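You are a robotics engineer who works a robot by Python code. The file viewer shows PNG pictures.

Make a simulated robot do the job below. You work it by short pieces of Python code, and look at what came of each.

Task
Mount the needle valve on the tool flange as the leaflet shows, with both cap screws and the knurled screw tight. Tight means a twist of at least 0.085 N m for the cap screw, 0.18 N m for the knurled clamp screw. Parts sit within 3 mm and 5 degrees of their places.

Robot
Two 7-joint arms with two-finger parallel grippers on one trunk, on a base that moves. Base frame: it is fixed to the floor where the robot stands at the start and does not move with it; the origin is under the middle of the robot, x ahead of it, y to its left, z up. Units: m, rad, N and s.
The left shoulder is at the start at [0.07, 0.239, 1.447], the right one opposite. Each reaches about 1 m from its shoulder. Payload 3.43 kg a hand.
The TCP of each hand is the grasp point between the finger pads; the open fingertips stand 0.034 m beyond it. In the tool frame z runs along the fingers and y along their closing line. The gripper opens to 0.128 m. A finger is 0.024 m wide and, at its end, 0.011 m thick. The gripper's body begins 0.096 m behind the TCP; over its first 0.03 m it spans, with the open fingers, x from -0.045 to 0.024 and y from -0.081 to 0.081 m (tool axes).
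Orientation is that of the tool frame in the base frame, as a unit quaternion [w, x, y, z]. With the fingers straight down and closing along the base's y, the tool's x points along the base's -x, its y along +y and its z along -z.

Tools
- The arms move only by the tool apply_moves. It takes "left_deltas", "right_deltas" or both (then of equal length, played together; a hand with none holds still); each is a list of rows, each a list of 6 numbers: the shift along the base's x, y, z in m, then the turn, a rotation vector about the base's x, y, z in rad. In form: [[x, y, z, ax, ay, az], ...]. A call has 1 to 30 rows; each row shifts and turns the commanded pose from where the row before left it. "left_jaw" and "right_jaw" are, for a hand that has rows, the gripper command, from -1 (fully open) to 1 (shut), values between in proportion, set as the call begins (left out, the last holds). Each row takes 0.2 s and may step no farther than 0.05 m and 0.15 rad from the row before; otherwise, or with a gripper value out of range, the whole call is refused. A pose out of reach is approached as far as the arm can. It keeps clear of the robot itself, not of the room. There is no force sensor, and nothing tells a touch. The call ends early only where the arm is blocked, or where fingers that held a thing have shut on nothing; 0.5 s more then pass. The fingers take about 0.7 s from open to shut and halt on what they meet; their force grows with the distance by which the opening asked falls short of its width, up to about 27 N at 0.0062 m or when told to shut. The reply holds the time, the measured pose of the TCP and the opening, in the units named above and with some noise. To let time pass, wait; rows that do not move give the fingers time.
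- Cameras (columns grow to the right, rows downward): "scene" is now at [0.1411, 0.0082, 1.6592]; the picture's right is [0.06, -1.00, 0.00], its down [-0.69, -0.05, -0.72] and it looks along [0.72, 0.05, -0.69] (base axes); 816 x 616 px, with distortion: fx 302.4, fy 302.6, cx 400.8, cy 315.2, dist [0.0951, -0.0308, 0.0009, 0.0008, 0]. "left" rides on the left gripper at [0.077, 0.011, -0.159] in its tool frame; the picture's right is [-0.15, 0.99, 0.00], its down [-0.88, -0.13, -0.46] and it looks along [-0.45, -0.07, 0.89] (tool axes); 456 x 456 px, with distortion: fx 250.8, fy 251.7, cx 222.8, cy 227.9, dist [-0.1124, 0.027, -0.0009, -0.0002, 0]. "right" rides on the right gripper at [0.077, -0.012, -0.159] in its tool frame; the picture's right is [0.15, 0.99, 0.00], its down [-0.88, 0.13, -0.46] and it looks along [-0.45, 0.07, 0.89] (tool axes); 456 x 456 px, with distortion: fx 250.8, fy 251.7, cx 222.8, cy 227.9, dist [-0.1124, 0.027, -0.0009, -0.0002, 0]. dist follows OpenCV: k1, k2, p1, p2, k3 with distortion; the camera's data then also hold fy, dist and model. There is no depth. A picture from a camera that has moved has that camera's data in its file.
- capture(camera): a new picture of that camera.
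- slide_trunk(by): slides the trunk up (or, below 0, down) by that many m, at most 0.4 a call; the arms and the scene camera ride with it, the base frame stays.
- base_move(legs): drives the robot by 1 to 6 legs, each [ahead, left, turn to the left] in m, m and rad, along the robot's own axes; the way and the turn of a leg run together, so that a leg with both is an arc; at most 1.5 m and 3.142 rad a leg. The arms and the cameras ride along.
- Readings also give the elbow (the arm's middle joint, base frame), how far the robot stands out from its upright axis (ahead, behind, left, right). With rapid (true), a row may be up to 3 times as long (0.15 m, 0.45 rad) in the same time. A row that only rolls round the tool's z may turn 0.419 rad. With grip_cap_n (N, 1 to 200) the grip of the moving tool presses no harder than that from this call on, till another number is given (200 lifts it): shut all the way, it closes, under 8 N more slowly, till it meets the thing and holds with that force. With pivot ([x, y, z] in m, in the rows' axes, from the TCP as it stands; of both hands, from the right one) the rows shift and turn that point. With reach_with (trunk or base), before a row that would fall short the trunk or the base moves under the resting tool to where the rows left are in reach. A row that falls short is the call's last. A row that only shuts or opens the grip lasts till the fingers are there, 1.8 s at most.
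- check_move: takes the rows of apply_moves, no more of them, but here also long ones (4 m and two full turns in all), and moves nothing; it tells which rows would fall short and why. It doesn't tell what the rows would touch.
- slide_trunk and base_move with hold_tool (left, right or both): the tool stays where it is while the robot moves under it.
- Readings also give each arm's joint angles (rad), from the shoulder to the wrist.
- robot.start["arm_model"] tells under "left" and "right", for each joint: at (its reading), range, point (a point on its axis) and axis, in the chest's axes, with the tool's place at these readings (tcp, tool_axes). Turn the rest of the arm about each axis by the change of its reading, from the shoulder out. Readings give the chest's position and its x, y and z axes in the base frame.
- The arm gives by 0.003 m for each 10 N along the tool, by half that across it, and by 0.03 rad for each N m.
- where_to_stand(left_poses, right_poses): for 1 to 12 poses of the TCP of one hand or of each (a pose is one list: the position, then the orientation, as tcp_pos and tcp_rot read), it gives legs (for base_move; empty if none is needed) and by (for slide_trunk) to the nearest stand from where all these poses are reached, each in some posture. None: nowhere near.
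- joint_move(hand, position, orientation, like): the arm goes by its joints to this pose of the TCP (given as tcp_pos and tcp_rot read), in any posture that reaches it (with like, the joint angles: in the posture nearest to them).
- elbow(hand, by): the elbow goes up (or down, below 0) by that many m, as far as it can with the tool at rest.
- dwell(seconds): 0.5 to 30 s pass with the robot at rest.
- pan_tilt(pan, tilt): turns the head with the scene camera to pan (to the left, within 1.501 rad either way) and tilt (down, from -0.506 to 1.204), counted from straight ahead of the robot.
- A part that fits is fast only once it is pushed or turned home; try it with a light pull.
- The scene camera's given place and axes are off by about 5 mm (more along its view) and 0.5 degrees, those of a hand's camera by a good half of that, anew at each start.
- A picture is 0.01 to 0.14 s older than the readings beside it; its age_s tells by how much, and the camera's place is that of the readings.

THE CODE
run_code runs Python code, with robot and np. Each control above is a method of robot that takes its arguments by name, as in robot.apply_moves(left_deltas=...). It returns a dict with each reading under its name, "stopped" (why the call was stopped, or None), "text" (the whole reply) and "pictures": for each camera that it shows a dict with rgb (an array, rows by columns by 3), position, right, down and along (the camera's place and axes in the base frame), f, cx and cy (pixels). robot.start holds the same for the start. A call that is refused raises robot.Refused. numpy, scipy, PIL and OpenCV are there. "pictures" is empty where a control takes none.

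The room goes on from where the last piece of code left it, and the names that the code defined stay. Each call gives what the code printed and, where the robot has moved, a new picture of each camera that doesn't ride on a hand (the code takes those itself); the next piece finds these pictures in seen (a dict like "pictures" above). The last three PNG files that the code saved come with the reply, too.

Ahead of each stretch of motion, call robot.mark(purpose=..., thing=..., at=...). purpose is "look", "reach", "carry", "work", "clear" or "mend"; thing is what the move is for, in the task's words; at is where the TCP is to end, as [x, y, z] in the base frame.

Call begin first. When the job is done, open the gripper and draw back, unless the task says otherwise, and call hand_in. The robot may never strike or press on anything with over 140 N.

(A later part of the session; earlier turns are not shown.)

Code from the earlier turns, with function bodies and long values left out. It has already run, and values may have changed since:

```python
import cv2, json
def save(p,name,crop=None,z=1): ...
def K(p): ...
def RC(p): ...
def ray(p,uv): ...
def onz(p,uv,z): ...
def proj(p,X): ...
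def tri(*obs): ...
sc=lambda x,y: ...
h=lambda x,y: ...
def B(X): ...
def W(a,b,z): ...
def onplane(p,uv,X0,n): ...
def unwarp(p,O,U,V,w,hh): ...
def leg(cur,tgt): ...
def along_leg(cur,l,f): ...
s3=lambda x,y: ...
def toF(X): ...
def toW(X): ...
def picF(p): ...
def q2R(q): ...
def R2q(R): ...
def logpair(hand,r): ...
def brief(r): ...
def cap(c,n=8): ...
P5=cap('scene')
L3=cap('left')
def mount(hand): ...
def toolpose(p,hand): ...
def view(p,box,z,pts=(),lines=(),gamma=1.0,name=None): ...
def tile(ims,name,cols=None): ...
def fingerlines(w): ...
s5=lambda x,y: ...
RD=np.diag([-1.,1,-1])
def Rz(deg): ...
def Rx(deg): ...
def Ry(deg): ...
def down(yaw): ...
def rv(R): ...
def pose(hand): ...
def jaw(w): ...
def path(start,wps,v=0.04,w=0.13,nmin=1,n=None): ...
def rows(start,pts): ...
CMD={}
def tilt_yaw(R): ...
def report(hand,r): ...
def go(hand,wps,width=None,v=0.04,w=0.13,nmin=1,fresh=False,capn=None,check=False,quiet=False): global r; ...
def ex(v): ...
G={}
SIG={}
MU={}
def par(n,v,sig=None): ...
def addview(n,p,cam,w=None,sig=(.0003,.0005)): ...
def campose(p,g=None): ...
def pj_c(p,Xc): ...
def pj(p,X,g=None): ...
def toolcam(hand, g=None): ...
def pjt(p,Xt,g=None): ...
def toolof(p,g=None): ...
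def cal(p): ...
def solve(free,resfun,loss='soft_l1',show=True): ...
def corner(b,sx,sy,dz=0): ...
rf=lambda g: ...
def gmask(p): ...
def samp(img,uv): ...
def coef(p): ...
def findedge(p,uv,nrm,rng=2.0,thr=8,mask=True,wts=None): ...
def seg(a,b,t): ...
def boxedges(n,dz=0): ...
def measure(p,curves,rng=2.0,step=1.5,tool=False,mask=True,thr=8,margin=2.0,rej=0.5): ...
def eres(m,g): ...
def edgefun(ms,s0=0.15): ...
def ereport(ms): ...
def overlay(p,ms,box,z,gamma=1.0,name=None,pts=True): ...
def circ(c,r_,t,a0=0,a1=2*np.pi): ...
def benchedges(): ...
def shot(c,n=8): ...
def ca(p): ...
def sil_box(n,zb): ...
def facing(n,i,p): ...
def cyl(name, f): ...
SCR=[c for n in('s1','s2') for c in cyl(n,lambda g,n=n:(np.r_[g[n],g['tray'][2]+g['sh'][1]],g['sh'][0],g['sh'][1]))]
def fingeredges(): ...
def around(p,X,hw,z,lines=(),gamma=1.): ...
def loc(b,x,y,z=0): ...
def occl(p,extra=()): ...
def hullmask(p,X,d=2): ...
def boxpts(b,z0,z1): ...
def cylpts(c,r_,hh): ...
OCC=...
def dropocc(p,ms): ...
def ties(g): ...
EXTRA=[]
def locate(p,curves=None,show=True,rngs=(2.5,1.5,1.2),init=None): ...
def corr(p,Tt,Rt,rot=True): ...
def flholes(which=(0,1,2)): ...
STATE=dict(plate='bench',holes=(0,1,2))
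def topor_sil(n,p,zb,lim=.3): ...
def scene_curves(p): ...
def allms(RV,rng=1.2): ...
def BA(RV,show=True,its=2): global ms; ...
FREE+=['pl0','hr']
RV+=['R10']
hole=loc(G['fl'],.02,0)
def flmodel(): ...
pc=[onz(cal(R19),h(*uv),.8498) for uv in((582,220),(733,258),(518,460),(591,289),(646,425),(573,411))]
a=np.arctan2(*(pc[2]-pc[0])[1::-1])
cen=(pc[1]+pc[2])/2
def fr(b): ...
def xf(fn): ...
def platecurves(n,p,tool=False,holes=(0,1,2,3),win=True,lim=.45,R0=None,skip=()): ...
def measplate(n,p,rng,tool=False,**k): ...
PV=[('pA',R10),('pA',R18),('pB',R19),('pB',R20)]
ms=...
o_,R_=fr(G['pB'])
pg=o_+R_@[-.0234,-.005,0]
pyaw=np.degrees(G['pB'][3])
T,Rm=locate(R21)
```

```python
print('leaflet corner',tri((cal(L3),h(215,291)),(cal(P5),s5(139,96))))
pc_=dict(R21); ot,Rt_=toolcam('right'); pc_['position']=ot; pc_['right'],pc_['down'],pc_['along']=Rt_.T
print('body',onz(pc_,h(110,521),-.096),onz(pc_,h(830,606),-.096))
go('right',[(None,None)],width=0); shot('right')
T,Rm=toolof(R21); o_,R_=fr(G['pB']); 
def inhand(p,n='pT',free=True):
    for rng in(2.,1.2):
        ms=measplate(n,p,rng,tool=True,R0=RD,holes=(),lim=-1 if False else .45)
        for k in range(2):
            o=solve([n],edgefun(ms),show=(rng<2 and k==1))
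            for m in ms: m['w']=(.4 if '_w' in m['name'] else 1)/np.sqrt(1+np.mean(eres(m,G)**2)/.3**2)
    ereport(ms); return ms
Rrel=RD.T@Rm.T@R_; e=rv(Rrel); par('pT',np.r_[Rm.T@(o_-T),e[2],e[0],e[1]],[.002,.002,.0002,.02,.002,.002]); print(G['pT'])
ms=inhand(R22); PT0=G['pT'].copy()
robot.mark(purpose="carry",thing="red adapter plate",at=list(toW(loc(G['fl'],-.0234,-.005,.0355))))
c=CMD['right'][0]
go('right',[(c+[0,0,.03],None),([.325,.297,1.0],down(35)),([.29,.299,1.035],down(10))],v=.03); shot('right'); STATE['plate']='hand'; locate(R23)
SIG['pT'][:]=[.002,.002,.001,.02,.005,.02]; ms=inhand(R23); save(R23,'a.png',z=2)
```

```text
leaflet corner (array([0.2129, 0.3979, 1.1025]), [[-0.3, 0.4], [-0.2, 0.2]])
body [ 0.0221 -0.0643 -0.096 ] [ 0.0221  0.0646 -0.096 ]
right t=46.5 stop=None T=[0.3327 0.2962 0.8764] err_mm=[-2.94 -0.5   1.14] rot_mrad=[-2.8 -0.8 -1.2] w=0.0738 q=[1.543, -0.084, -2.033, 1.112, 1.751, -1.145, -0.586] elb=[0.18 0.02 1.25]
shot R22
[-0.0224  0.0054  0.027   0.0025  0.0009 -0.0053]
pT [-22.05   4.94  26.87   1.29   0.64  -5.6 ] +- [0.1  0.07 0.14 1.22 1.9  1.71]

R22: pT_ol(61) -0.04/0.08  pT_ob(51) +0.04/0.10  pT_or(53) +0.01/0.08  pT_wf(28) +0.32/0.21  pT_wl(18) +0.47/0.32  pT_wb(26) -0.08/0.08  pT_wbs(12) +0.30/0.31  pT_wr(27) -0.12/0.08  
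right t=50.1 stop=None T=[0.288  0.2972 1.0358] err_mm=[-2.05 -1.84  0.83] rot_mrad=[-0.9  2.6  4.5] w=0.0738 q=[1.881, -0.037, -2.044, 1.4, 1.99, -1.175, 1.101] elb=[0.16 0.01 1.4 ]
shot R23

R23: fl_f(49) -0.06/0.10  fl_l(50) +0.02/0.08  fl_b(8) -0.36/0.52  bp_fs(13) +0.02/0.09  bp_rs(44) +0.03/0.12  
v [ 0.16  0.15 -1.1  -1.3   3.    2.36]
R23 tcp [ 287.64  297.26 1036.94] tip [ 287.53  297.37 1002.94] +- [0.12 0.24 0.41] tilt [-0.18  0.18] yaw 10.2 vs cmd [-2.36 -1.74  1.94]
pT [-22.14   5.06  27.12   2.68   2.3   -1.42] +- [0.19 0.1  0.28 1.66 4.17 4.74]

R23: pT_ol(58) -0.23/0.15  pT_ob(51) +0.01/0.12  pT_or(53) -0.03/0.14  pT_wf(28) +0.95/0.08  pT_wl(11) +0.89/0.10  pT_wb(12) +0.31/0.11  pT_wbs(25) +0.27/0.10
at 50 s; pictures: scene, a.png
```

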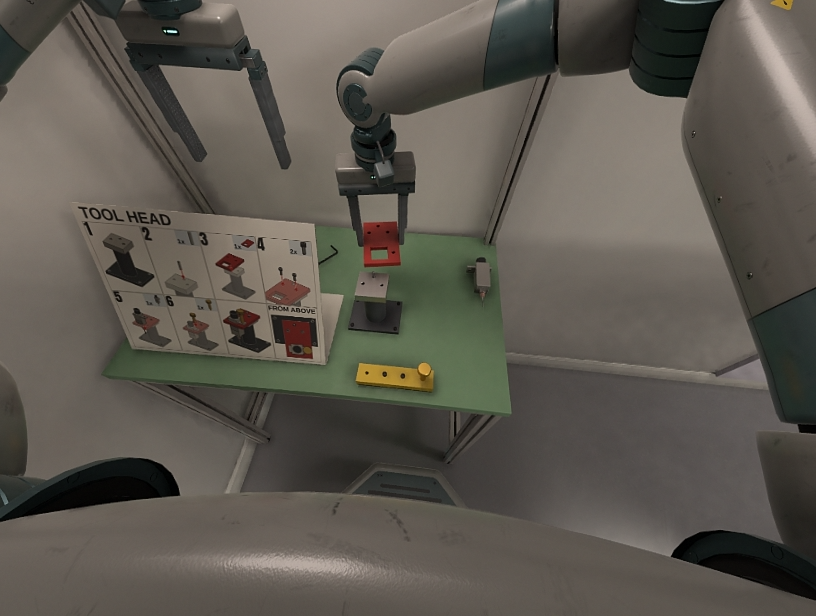

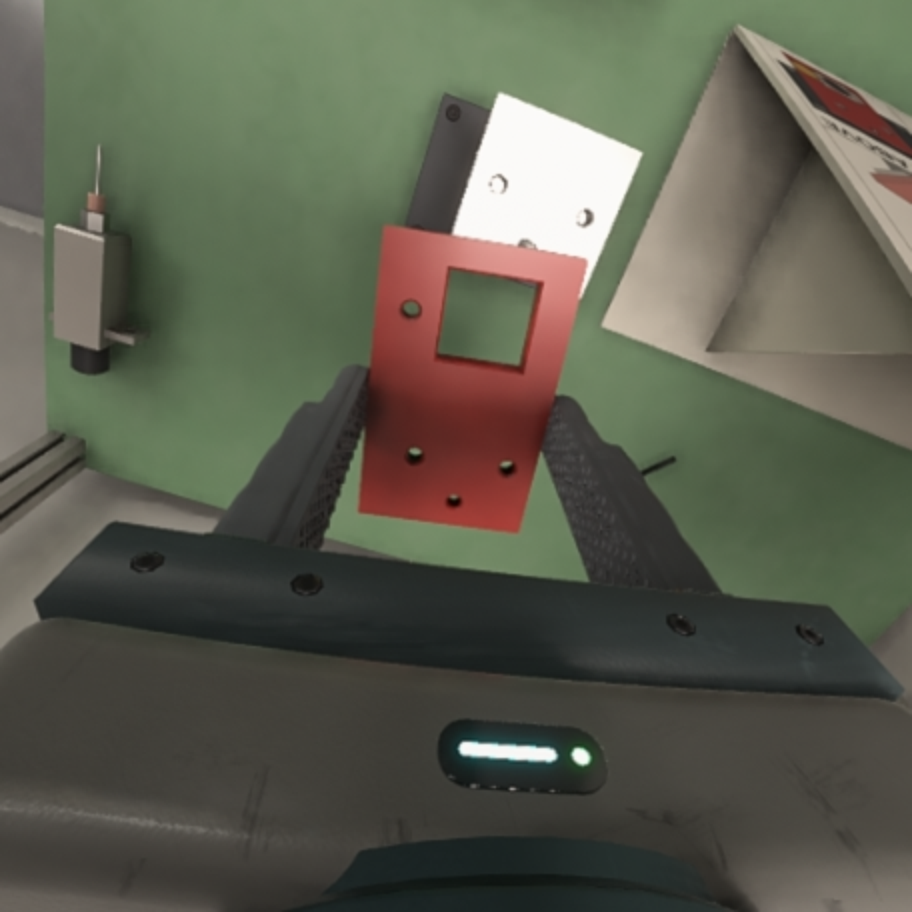

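```python
G['pT'][:]=PT0*[1,1,1,1,1,1]; G['pT'][:3]=[-.0221,.005,.027]
def plate_target(dz,dyaw=0):
    o,R=fr(G['pT']); R=RD@R; Rp=Rz(np.degrees(G['fl'][3])+dyaw); op=hole+[0,0,.008+dz]-Rp@[.02,0,0]
    Rt=Rp@R.T; return op-Rt@o,Rt
def plate_now(p):
    T,Rm=toolof(p); o,R=fr(G['pT']); Rp=Rm@RD@R; op=T+Rm@o
    print('pin hole off',np.round((op+Rp@[.02,0,-.008]-hole)*1e3,2),'rot mrad',np.round(rv(Rp@Rz(np.degrees(G['fl'][3])).T)*1e3,1)); return op,Rp
def heldmask(p,X):
    m=gmask(p); k=np.zeros_like(m); cv2.fillConvexPoly(k,cv2.convexHull(pjt(p,X).round().astype(np.int32)),1); p['mask']=m|cv2.dilate(k,np.ones((7,7),np.uint8))
def platepts():
    o,R=fr(G['pT']); return o+np.array([[x,y,z] for x in(.032,-.088) for y in(.032,-.042) for z in(0,-.008)])@(RD@R).T
go('right',[corr(R23,*plate_target(.014+.005))],v=.03); shot('right'); heldmask(R24,platepts()); locate(R24); plate_now(R24)
overlay(R24,R24['ms'],(0,0,456,330),3,name='a.png');
```

```text
right t=51.8 stop=None T=[0.1785 0.3002 1.0193] err_mm=[-3.06 -2.87  1.9 ] rot_mrad=[-0.2  1.6  2.4] w=0.0738 q=[1.983, -0.059, -2.1, 1.752, 1.944, -0.993, 1.585] elb=[0.15 0.01 1.43]
shot R24

R24: tray_f(80) +0.01/0.13  tray_l(24) +0.03/0.10  tray_r(7) +0.13/0.03  bf(78) -0.02/0.19  br(15) +0.08/0.13  
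v [ 1.28 -0.09 -0.32 -1.78 -0.98 -1.46]
R24 tcp [ 178.35  300.79 1019.61] tip [178.26 300.62 985.61] +- [0.24 0.26 0.36] tilt [-0.15 -0.29] yaw 0.25 vs cmd [-3.24 -2.3   2.2 ]
pin hole off [-0.77 -0.73 19.36] rot mrad [-4.3 -3.  -0.5]
at 52 s; pictures: scene, a.png
```

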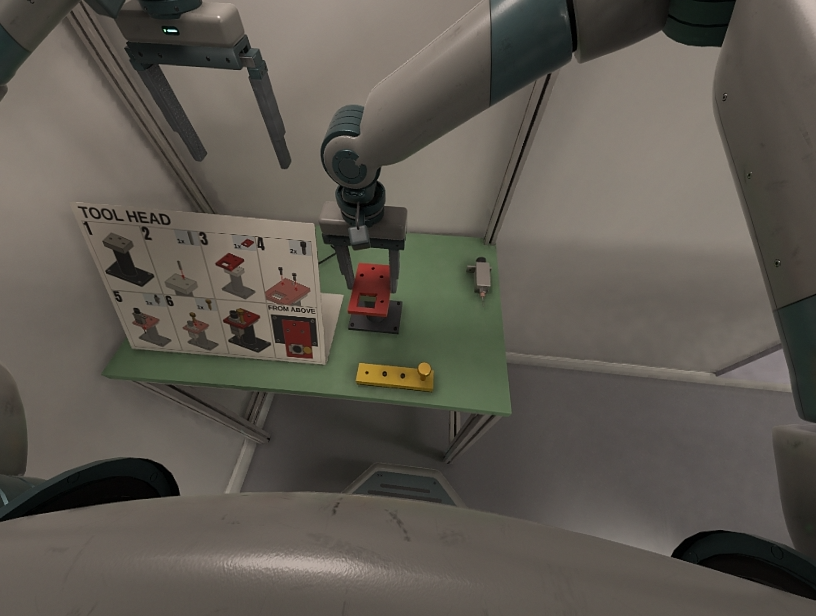

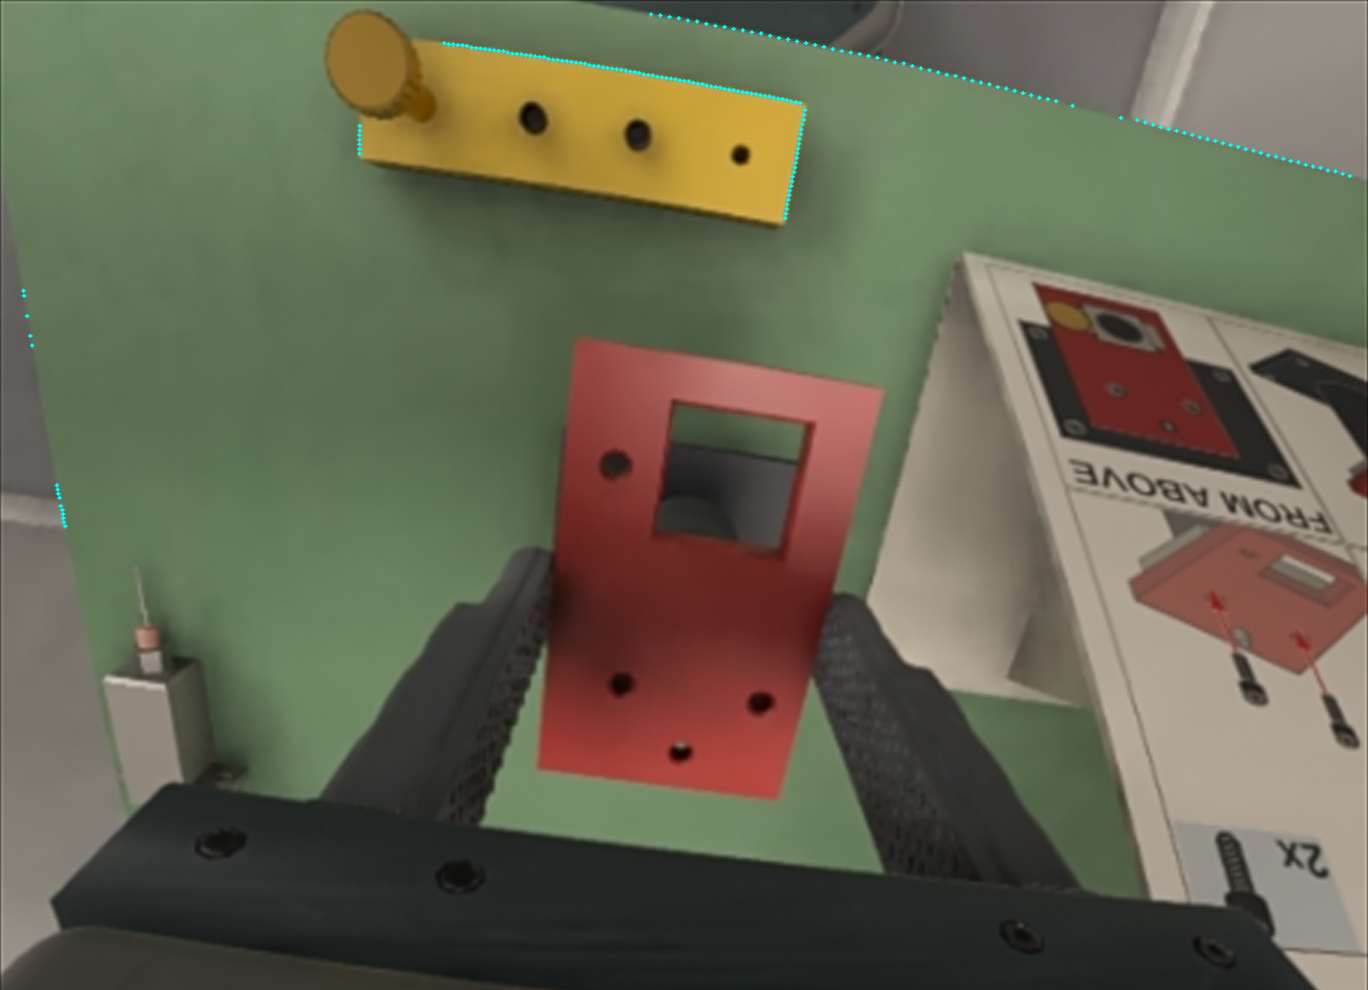

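```python
a1=onz(cal(R23),h(603,326),.8425); a2=onz(cal(R23),h(730,35),.8425); a3=onz(cal(R23),h(900,443),.8425); print(a1,a2,a3)
par('lf',[a1[0],a1[1],.8425,0.006],[.005,.005,.002,.02])
LFC=[('lf_r',lambda g,t,p:seg(loc(g['lf'],-.005,0),loc(g['lf'],-.17,0),t)),('lf_b',lambda g,t,p:seg(loc(g['lf'],0,.003),loc(g['lf'],0,.2 if p['position'][0]>.2 else .07),t)))]
THOLE=[('trayh0',lambda g,t,p:circ(loc(g['tray'],0,.06),g['thr'][0],t))]; par('thr',[.0035],.001)
_sc=scene_curves
def scene_curves(p):
    cu=_sc(p)
    if p['cam']=='right': cu=cu+LFC
    return cu
OCC['flange']=(OCC['flange'][0],OCC['flange'][1]+('lf',)); OCC['pillar']=(OCC['pillar'][0],OCC['pillar'][1]+('lf',))
def traybits(p,rng):
    st=p['state']; cu=[]
    if st.get('s1',True): cu+=SCR[:2]
    if st.get('s2',True): cu+=SCR[2:]
    return measure(p,cu,rng=rng,margin=.5,step=1)
def heldplate(p):
    heldmask(p,platepts()); o,R=fr(G['pT']); w_=o+np.array([[-.06+x*.011,y*.011,-.004] for x,y in((-1,-1),(-1,1),(1,1),(1,-1))])@(RD@R).T
    cv2.fillConvexPoly(p['mask'],pjt(p,w_).round().astype(np.int32),0)
heldplate(R24); heldplate(R23)
FREE+=['lf']; RV+=['R18','R23','R24']; BA(RV,its=3)
EXTRA[:]=[traybits]; locate(R24); plate_now(R24)
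overlay(R24,R24['ms'],(0,0,456,330),3,name='a.png');
```

```text
Traceback (most recent call last):
  File "code47", line 4
    LFC=[('lf_r',lambda g,t,p:seg(loc(g['lf'],-.005,0),loc(g['lf'],-.17,0),t)),('lf_b',lambda g,t,p:seg(loc(g['lf'],0,.003),loc(g['lf'],0,.2 if p['position'][0]>.2 else .07),t)))]
                                                                                                                                                                                 ^
SyntaxError: closing parenthesis ')' does not match opening parenthesis '['
at 52 s; pictures: none, as the robot has not moved
```

```python
a1=onz(cal(R23),h(603,326),.8425); a2=onz(cal(R23),h(730,35),.8425); a3=onz(cal(R23),h(900,443),.8425); print(a1,a2,a3)
par('lf',[a1[0],a1[1],.8425,0.006],[.005,.005,.002,.02])
LFC=[('lf_r',lambda g,t,p:seg(loc(g['lf'],-.005,0),loc(g['lf'],-.17,0),t)),('lf_b',lambda g,t,p:seg(loc(g['lf'],0,.003),loc(g['lf'],0,.2 if p['position'][0]>.2 else .07),t))]
_sc=scene_curves
def scene_curves(p):
    cu=_sc(p)
    if p['cam']=='right': cu=cu+LFC
    return cu
OCC['flange']=(OCC['flange'][0],OCC['flange'][1]+('lf',)); OCC['pillar']=(OCC['pillar'][0],OCC['pillar'][1]+('lf',))
def traybits(p,rng):
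    st=p['state']; cu=[]
    if st.get('s1',True): cu+=SCR[:2]
    if st.get('s2',True): cu+=SCR[2:]
    return measure(p,cu,rng=rng,margin=.5,step=1)
def heldplate(p):
    heldmask(p,platepts()); o,R=fr(G['pT']); w_=o+np.array([[-.06+x*.011,y*.011,-.004] for x,y in((-1,-1),(-1,1),(1,1),(1,-1))])@(RD@R).T
    cv2.fillConvexPoly(p['mask'],pjt(p,w_).round().astype(np.int32),0)
heldplate(R24); heldplate(R23)
FREE+=['lf']; RV+=['R18','R23','R24']; BA(RV,its=3)
EXTRA[:]=[traybits]; locate(R24); plate_now(R24)
overlay(R24,R24['ms'],(0,0,456,330),3,name='a.png');
```

```text
[0.2536 0.4001 0.8425] [0.0665 0.3972 0.8425] [0.2505 0.694  0.8425]
m_right [-5.49  1.27 -0.94 -2.6   3.26 -4.5 ] +- [0.21 0.34 0.53 0.98 0.97 0.9 ]
m_left [-0.26 -0.29 -4.67 -0.53 -0.02  3.25] +- [0.45 0.46 0.52 1.88 2.   1.15]
m_scene [ 0.65 -0.77  6.77  2.86 -0.25 -5.8 ] +- [1.42 1.48 1.04 3.37 3.31 3.17]
tray [ 47.23 240.8  860.71   5.7   20.07  79.94] +- [0.32 0.34 0.65 1.27 0.03 0.07]
fl [201.3  306.2  965.12   5.73  32.05  32.05] +- [0.29 0.32 0.62 1.25 0.04 0.05]
bp [201.29 306.22 848.47   5.68  44.99  60.01] +- [0.3  0.33 0.66 1.27 0.05 0.06]
bench [  4.1    1.4  840.35   5.76] +- [0.5  0.46 0.68 1.25]
fin [11.7  34.18  0.58] +- [0.24 0.47 0.07]
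s1 [ 47.11 262.75] +- [0.31 0.34]
s2 [ 47.27 224.83] +- [0.32 0.34]
sh [4.64 4.78] +- [0.02 0.16]
pl0 [ 407.94  318.33  849.58 1794.61   59.88   36.95] +- [0.41 0.47 0.69 1.77 0.08 0.08]
hr [19.72 20.07  3.39] +- [0.18 0.11 0.06]
lf [253.89 400.13 842.91   7.99] +- [0.37 5.   0.77 2.53]
v_R3 [ 0.29 -0.99 -0.18  2.05 -0.91  1.04] +- [0.43 0.4  0.32 1.1  1.14 1.  ]
v_R4 [-0.32  0.1   0.11  2.03 -3.78  0.22] +- [0.33 0.39 0.3  1.33 0.98 0.94]
v_R5 [-0.12 -0.39 -0.1   1.49 -0.24 -0.65] +- [0.29 0.33 0.26 1.12 0.95 0.89]
v_R6 [-1.   -0.58 -0.04  0.95 -0.08 -0.06] +- [0.32 0.4  0.28 1.49 1.09 0.96]
v_R8 [ 0.85 -0.33 -0.21  1.32 -1.84  0.71] +- [0.34 0.42 0.32 1.79 1.22 1.02]
v_R9 [ 0.01  0.07  0.36  0.34  3.08 -0.92] +- [0.31 0.33 0.27 1.12 0.9  0.87]
v_L2 [ 0.34  0.03  0.31 -2.32 -1.73 -3.93] +- [0.57 0.58 0.51 1.7  1.63 1.52]
v_L3 [-0.01  0.62 -0.23  1.   -0.8  -3.3 ] +- [0.59 0.5  0.47 1.8  1.73 1.87]
v_P5 [ 0.01 -0.02  0.05  0.26 -0.02 -0.52] +- [0.69 0.69 0.7  2.88 2.88 2.88]
v_R10 [-0.11 -0.27 -0.12  0.99  0.98  0.93] +- [0.31 0.45 0.3  1.44 0.9  0.87]
v_R18 [-0.01 -0.02 -0.1  -0.04  3.29  1.35] +- [0.35 0.37 0.31 1.15 0.92 0.89]
v_R23 [ 0.7   0.03 -0.25 -0.17  1.55  0.47] +- [0.56 0.43 0.43 1.25 1.78 1.23]
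v_R24 [ 0.72  0.04 -0.41 -2.15 -0.2  -0.53] +- [0.45 0.5  0.38 1.68 1.07 1.23]
w_R3 [-0.02] +- [0.09]
w_R4 [0.07] +- [0.08]
w_R5 [-0.03] +- [0.09]
w_R6 [0.] +- [0.09]
w_L3 [-0.01] +- [0.1]

R3: tray_f(55) -0.00/0.09  tray_l(19) +0.04/0.06  fl_f(29) +0.03/0.11  fl_b(21) +0.05/0.10  fl_r(29) +0.02/0.08  bp_fs(43) +0.17/0.11  bp_bs(12) +0.05/0.13  bp_rs(34) -0.04/0.08  bf(97) -0.05/0.19  br(99) -0.10/0.17  pl0_l(20) +0.11/0.09  pl0_ls(20) -0.04/0.08  s1T(10) +0.04/0.07  s1B(10) +0.04/0.05  s2T(10) +0.08/0.04  s2B(10) +0.04/0.05  ftip1(11) +0.04/0.10  ffar1(30) -0.10/0.10  ftip-1(11) -0.01/0.15  ffar-1(28) -0.02/0.10  
R4: tray_f(65) +0.03/0.06  tray_l(17) +0.02/0.07  tray_r(20) -0.01/0.06  fl_f(30) +0.03/0.08  fl_r(30) -0.04/0.07  bp_fs(32) -0.05/0.05  bp_bs(23) +0.05/0.09  bp_rs(34) +0.11/0.07  bf(174) +0.10/0.18  br(42) +0.05/0.09  s1T(10) +0.13/0.05  s1B(10) -0.01/0.07  s2T(10) +0.06/0.06  s2B(10) +0.09/0.09  ftip1(11) +0.07/0.11  ffar1(25) +0.05/0.14  ftip-1(11) +0.05/0.15  ffar-1(25) -0.02/0.24  
R5: tray_f(74) -0.00/0.11  tray_l(7) -0.11/0.07  tray_b(96) +0.02/0.09  tray_r(23) -0.04/0.10  fl_f(34) +0.00/0.08  fl_b(21) -0.01/0.07  fl_r(42) -0.02/0.13  bp_fs(48) -0.10/0.09  bp_ls(16) +0.10/0.16  bp_bs(24) -0.03/0.10  bp_rs(43) +0.02/0.11  bf(64) +0.15/0.18  pl0_l(41) -0.05/0.04  pl0_ls(45) +0.05/0.06  pl0_b(6) -0.03/0.12  s1T(11) +0.11/0.06  s1B(11) -0.01/0.13  s2T(12) +0.08/0.11  s2B(12) +0.13/0.07  ftip1(11) -0.18/0.12  ffar1(26) +0.07/0.12  
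R6: tray_f(87) -0.02/0.10  tray_l(9) -0.19/0.12  tray_b(111) -0.02/0.11  tray_r(8) -0.13/0.14  fl_f(50) -0.01/0.09  bp_fs(74) -0.08/0.11  bp_ls(41) -0.06/0.15  bp_bs(31) +0.02/0.10  bp_rs(55) -0.03/0.15  bf(37) +0.09/0.13  s1T(15) -0.10/0.05  s1B(15) -0.02/0.10  s2T(17) -0.08/0.06  s2B(17) -0.16/0.12  ftip1(11) -0.14/0.10  ffar1(26) +0.13/0.17  
R8: tray_f(93) -0.04/0.11  tray_b(124) -0.09/0.11  bp_fs(82) -0.10/0.10  bp_ls(45) -0.07/0.22  bp_bs(9) -0.05/0.11  bp_rs(59) -0.06/0.16  bf(35) -0.01/0.12  s1T(18) -0.17/0.04  s1B(17) -0.10/0.10  s2T(20) -0.15/0.07  s2B(19) -0.26/0.07  
R9: tray_f(64) -0.03/0.09  tray_l(15) +0.15/0.09  tray_r(14) +0.08/0.19  fl_l(38) +0.06/0.11  fl_b(39) +0.10/0.14  fl_r(43) +0.03/0.13  bp_fs(42) +0.21/0.13  bp_bs(18) +0.15/0.18  bp_rs(41) +0.15/0.17  bf(89) -0.05/0.10  pl0_f(29) -0.03/0.13  pl0_l(57) -0.04/0.09  pl0_ls(56) -0.00/0.09  pl0_b(26) +0.02/0.06  pl0_r(53) -0.06/0.07  lf_b(21) +0.00/0.08  s1T(10) +0.12/0.06  s1B(9) +0.08/0.09  s2T(10) +0.09/0.04  s2B(10) +0.07/0.09  flh0(20) +0.27/0.19  flh1(17) -0.02/0.20  flh2(19) -0.20/0.22  
L2: tray_b(33) -0.03/0.11  fl_f(18) -0.05/0.12  fl_l(14) -0.05/0.08  fl_r(14) +0.07/0.07  bp_fs(30) -0.03/0.10  bp_ls(19) +0.09/0.17  bp_bs(10) -0.11/0.19  bp_rs(14) -0.03/0.16  br(33) +0.02/0.13  
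L3: tray_f(44) +0.09/0.06  tray_b(51) +0.03/0.11  fl_f(23) -0.04/0.12  fl_b(14) -0.17/0.15  fl_r(21) -0.01/0.08  bp_fs(21) -0.01/0.08  bp_bs(19) +0.11/0.12  bf(64) -0.05/0.08  pl0_r(13) -0.03/0.08  ftip1(11) -0.04/0.06  ffar1(28) +0.03/0.06  ftip-1(10) -0.03/0.06  ffar-1(30) +0.04/0.13  
P5: tray_f(44) +0.01/0.13  tray_l(9) -0.04/0.13  tray_b(34) -0.01/0.15  tray_r(9) -0.09/0.11  fl_f(18) +0.06/0.13  fl_l(13) -0.03/0.13  fl_b(17) +0.07/0.12  bp_fs(31) -0.11/0.11  bp_ls(14) +0.05/0.16  bp_bs(8) -0.14/0.12  bp_rs(18) +0.01/0.13  br(42) -0.03/0.14  
R10: tray_f(65) +0.07/0.09  tray_l(14) -0.04/0.06  tray_b(86) +0.09/0.10  tray_r(17) +0.07/0.09  fl_f(28) -0.06/0.10  fl_b(7) -0.09/0.24  bp_fs(19) +0.09/0.10  bp_bs(33) +0.00/0.21  bp_rs(41) -0.16/0.19  bf(76) -0.09/0.17  pl0_f(33) +0.04/0.10  pl0_b(29) -0.00/0.07  pl0_r(58) +0.01/0.07  s1T(9) +0.09/0.08  s1B(9) +0.09/0.07  s2T(10) +0.00/0.10  s2B(10) +0.11/0.05  
R18: tray_f(60) +0.01/0.04  tray_l(12) -0.01/0.08  tray_b(80) +0.15/0.08  tray_r(9) +0.00/0.09  fl_f(20) +0.01/0.09  fl_b(15) +0.09/0.09  fl_r(38) +0.01/0.11  bp_fs(16) +0.07/0.08  bp_ls(15) +0.05/0.13  bp_bs(55) -0.17/0.07  bp_rs(40) +0.06/0.15  bf(33) -0.36/0.26  pl0_f(36) -0.02/0.06  pl0_r(59) +0.05/0.07  lf_b(29) +0.00/0.10  s1T(8) -0.00/0.10  s1B(8) +0.10/0.07  s2T(9) -0.05/0.08  s2B(9) +0.17/0.08  
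R23: fl_f(49) -0.01/0.10  fl_l(38) -0.01/0.09  bp_fs(13) +0.02/0.09  bp_rs(41) -0.00/0.12  lf_b(73) -0.01/0.09  
R24: tray_f(80) -0.02/0.13  tray_l(24) +0.07/0.10  tray_r(8) +0.09/0.03  bp_fs(20) +0.07/0.11  bf(78) -0.01/0.19  br(15) +0.05/0.14  s1T(13) +0.06/0.07  s1B(13) -0.03/0.09  s2T(13) -0.07/0.11  s2B(13) +0.06/0.05  

R24: tray_f(80) -0.02/0.13  tray_l(24) +0.07/0.10  tray_r(8) +0.09/0.03  bp_fs(20) +0.07/0.11  bf(78) -0.01/0.19  br(14) +0.05/0.15  s1T(13) +0.06/0.07  s1B(13) -0.03/0.09  s2T(13) -0.07/0.11  s2B(13) +0.06/0.05  
v [ 0.72  0.04 -0.41 -2.15 -0.2  -0.53]
R24 tcp [ 178.54  300.4  1019.79] tip [178.46 300.27 985.79] +- [0.22 0.19 0.25] tilt [-0.14 -0.22] yaw 0.23 vs cmd [-3.04 -2.69  2.38]
pin hole off [-0.56 -1.1  19.56] rot mrad [-3.2 -3.2 -0.5]
at 52 s; pictures: a.png
```

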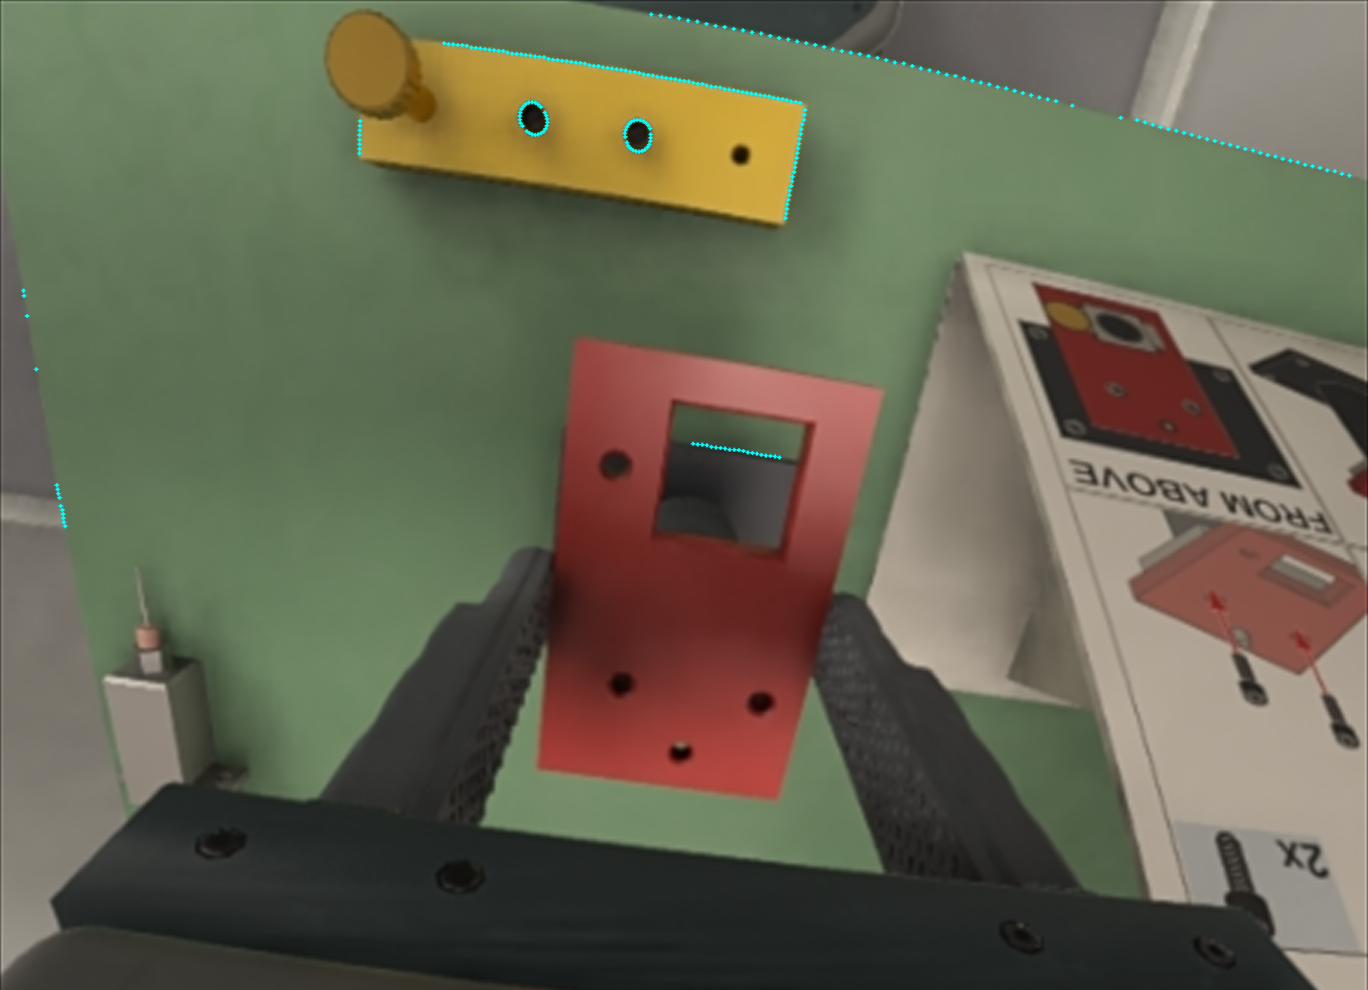

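```python
print(onz(cal(R23),h(603,326),.8425),onz(cal(R24),(875/3-.33,570/3-.33),.8425),onz(cal(R18),h(483,449),.8425),onz(cal(R9),h(290,417),.8425))
G['lf'][1]=.3975
BA(RV,its=3,show=False); print(G['lf'],[(m['p']['name'],len(m['t']),round(eres(m,G).mean(),2)) for m in ms if m['name']=='lf_r'])
hole=loc(G['fl'],.02,0); locate(R24); plate_now(R24)
```

```text
[0.2534 0.3995 0.8425] [0.1993 0.3968 0.8425] [0.2544 0.3977 0.8425] [0.2534 0.3985 0.8425]
[0.254  0.397  0.8428 0.009 ] [('R3', 38, np.float64(0.02)), ('R5', 16, np.float64(-0.15)), ('R6', 73, np.float64(0.06)), ('R10', 16, np.float64(0.08)), ('R18', 21, np.float64(-0.02)), ('R23', 89, np.float64(-0.03)), ('R24', 57, np.float64(0.03))]

R24: tray_f(80) -0.02/0.13  tray_l(24) +0.09/0.10  tray_r(8) +0.09/0.03  bp_fs(20) +0.06/0.11  bf(78) -0.00/0.19  br(15) +0.05/0.14  lf_r(57) +0.03/0.18  s1T(13) +0.07/0.07  s1B(13) -0.03/0.09  s2T(13) -0.06/0.11  s2B(13) +0.06/0.05  
v [ 0.62  0.08 -0.51 -2.22  0.1  -0.35]
R24 tcp [ 178.55  300.36 1019.9 ] tip [178.47 300.24 985.9 ] +- [0.21 0.19 0.19] tilt [-0.13 -0.2 ] yaw 0.22 vs cmd [-3.03 -2.74  2.49]
pin hole off [-0.7  -0.86 19.75] rot mrad [-2.8 -3.3 -0.4]
at 52 s; pictures: none, as the robot has not moved
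```

```python
go('right',[corr(R24,*plate_target(.0145))],v=.004); shot('right'); heldplate(R25); locate(R25,show=False); plate_now(R25);
```

```text
right t=52.7 stop=None T=[0.1802 0.303  1.0141] err_mm=[-2.24 -0.82  1.84] rot_mrad=[-1.6 -2.1  1.4] w=0.0738 q=[1.974, -0.065, -2.105, 1.742, 1.939, -0.991, 1.587] elb=[0.15 0.01 1.43]
shot R25
R25 tcp [ 179.53  301.73 1015.21] tip [179.44 301.57 981.21] +- [0.21 0.2  0.19] tilt [-0.14 -0.27] yaw 0.13 vs cmd [-2.88 -2.11  2.92]
pin hole off [ 0.27  0.4  15.04] rot mrad [-4.1 -3.2 -2. ]
at 53 s; pictures: scene
```

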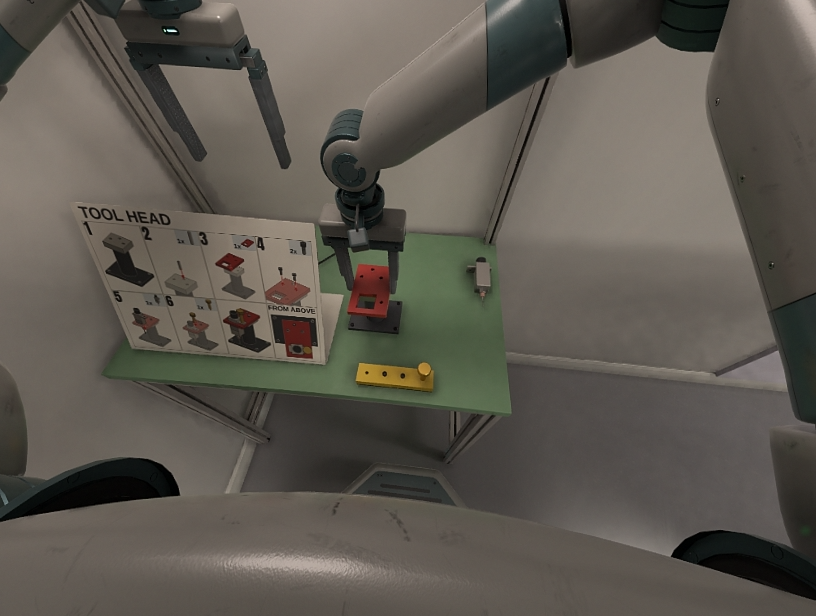

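```python
def plate_shift(p):
    L,Hs=platecurves('pT',p,True,holes=(),win=False,R0=RD,lim=-1); ms=measure(p,[c for c in L if not c[0].endswith('s')],rng=2.5,tool=True); print({m['name']:round(eres(m,G).mean(),2) for m in ms})
go('right',[corr(R25,*plate_target(.0115),rot=False)],v=.002); shot('right'); heldplate(R26); locate(R26,show=False); plate_now(R26)
for p in(R24,R25,R26): plate_shift(p)
tile([view(p,(195,215,265,275),8,gamma=.6) for p in(R24,R25,R26)],'a.png')
```

```text
right t=53.6 stop=None T=[0.1801 0.3025 1.0105] err_mm=[-2.17 -0.67  1.6 ] rot_mrad=[-3.2 -3.9  1.4] w=0.0738 q=[1.967, -0.066, -2.108, 1.742, 1.934, -0.988, 1.588] elb=[0.15 0.01 1.43]
shot R26
R26 tcp [ 179.42  301.84 1011.77] tip [179.37 301.67 977.77] +- [0.2  0.19 0.19] tilt [-0.1  -0.29] yaw 0.07 vs cmd [-2.83 -1.37  2.91]
pin hole off [ 0.2   0.46 11.63] rot mrad [-4.5 -3.9 -3.1]
{'pT_of': np.float64(-0.34), 'pT_ol': np.float64(-0.11), 'pT_ob': np.float64(-0.09), 'pT_or': np.float64(-0.11)}
{'pT_of': np.float64(-0.33), 'pT_ol': np.float64(-0.1), 'pT_ob': np.float64(-0.09), 'pT_or': np.float64(-0.08)}
{'pT_of': np.float64(-0.31), 'pT_ol': np.float64(-0.1), 'pT_ob': np.float64(-0.09), 'pT_or': np.float64(-0.05)}
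at 54 s; pictures: scene, a.png
```

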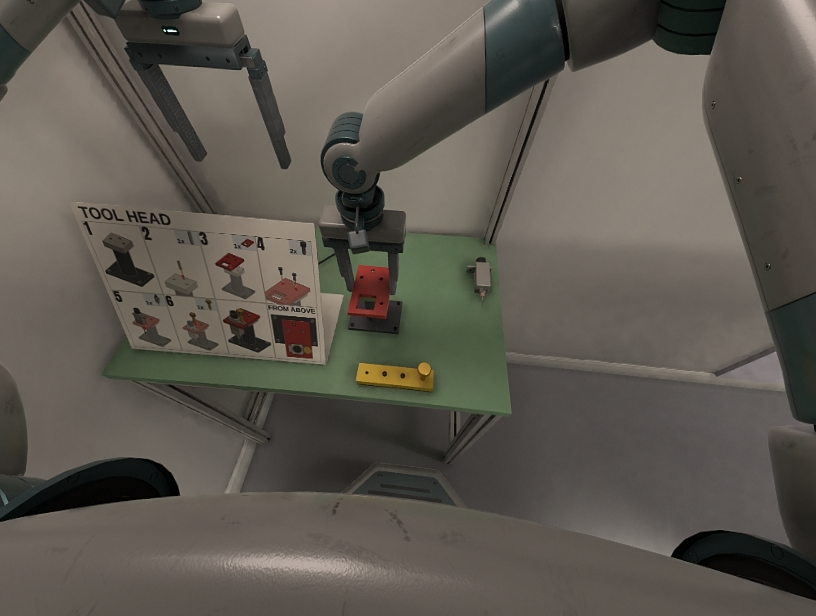

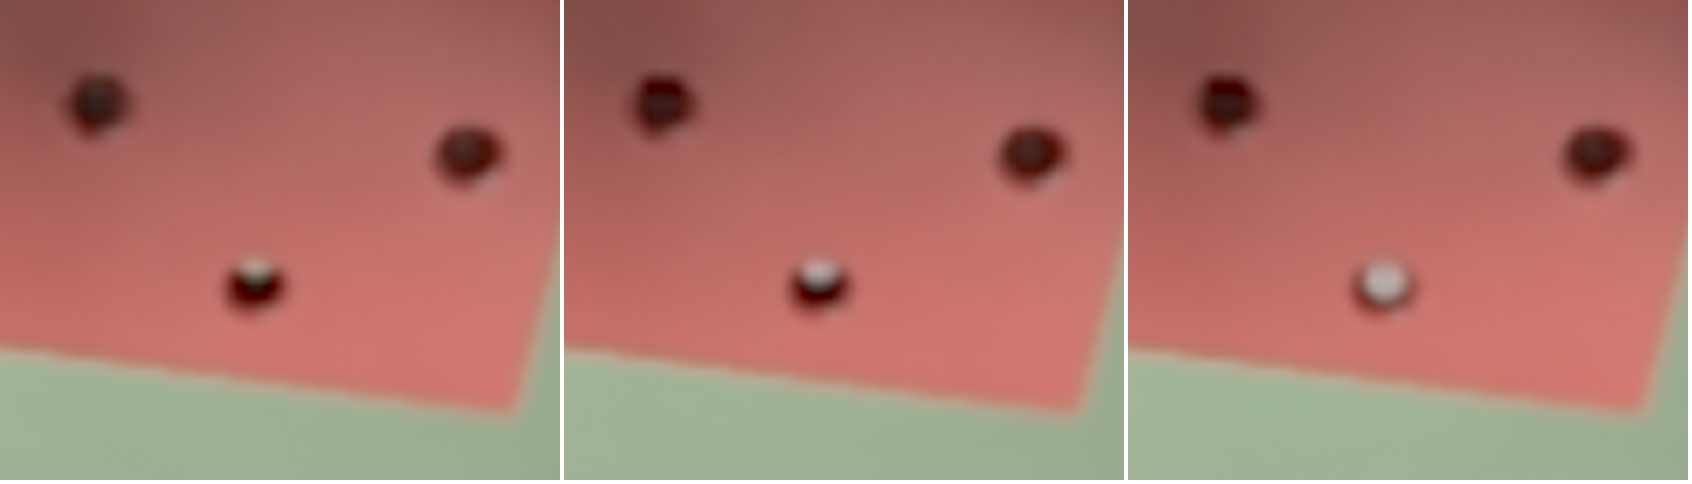

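```python
c=CMD['right']
go('right',[(c[0]+[0,-.0002,-.0125],Rz(.17)@c[1])],v=.004); shot('right'); heldplate(R27); locate(R27,show=False); plate_now(R27); plate_shift(R27)
tile([view(p,(195,215,265,275),10,gamma=.6) for p in(R26,R27)],'a.png')
```

```text
right t=54.8 stop=None T=[0.1802 0.3025 1.0028] err_mm=[-2.06 -0.47  6.46] rot_mrad=[-1.2 -4.2 -3. ] w=0.0738 q=[1.953, -0.07, -2.117, 1.738, 1.92, -0.981, 1.593] elb=[0.15 0.01 1.42]
shot R27
R27 tcp [ 179.23  301.63 1003.44] tip [179.16 301.47 969.44] +- [0.19 0.18 0.19] tilt [-0.12 -0.27] yaw 0.09 vs cmd [-3.02 -1.38  7.08]
pin hole off [-0.01  0.27  3.29] rot mrad [-4.1 -3.6 -2.7]
{'pT_of': np.float64(-0.28), 'pT_ol': np.float64(-0.1), 'pT_ob': np.float64(-0.1), 'pT_or': np.float64(-0.02)}
at 55 s; pictures: scene, a.png
```

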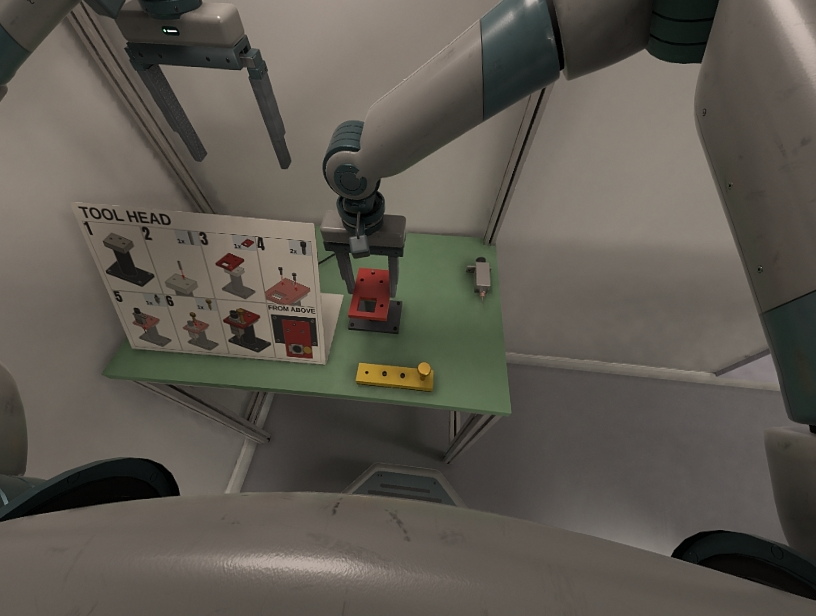

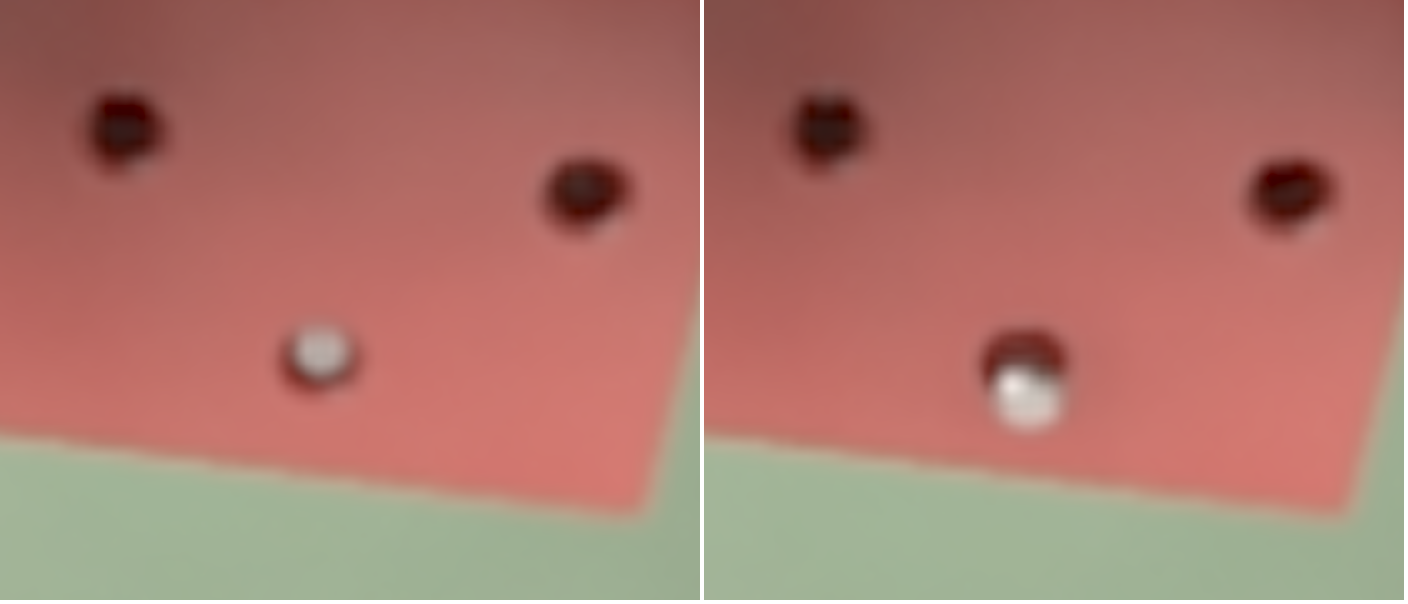

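```python
robot.mark(purpose="clear",thing="red adapter plate",at=list(toW([.17,.30,1.04])))
c=CMD['right']
go('right',[(c[0]+[0,0,.004],None)],v=.01)
go('right',[(None,None)],width=.088); STATE['plate']='on'; shot('right'); heldplate(R28); locate(R28,show=False)
robot.mark(purpose="reach",thing="cap screw",at=list(toW([*G['s1'],.896])))
c=CMD['right']
go('right',[(c[0]+[0,0,.025],None),([.15,.295,1.045],down(35))],v=.03); shot('right'); shot('scene'); shot('left')
save(R29,'a.png',z=2); save(P9,'b.png',(280,150,480,380),5); save(L7,'c.png',z=2)
```

```text
right t=55.2 stop=None T=[0.1802 0.3025 1.0028] err_mm=[-2.06 -0.54  2.4 ] rot_mrad=[-2.  -3.5 -3.1] w=0.0738 q=[1.955, -0.068, -2.115, 1.74, 1.92, -0.981, 1.595] elb=[0.15 0.01 1.42]
right t=55.8 stop=None T=[0.1805 0.3036 1.0027] err_mm=[-1.71  0.56  2.33] rot_mrad=[-3.4  0.2 -2.4] w=0.0876 q=[1.953, -0.07, -2.114, 1.737, 1.922, -0.983, 1.593] elb=[0.15 0.01 1.42]
shot R28
R28 tcp [ 180.02  302.99 1003.42] tip [179.88 302.77 969.42] +- [0.19 0.15 0.18] tilt [-0.23 -0.37] yaw 0.07 vs cmd [-2.23 -0.02  3.06]
right t=57.8 stop=None T=[0.149  0.2958 1.0457] err_mm=[-1.03  0.79  0.74] rot_mrad=[-2.5  2.5 -0.6] w=0.0876 q=[1.979, -0.007, -1.99, 1.854, 1.892, -1.08, 1.086] elb=[ 0.15 -0.01  1.43]
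shot R29
shot P9
shot L7
at 58 s; pictures: scene, a.png, b.png, c.png
```

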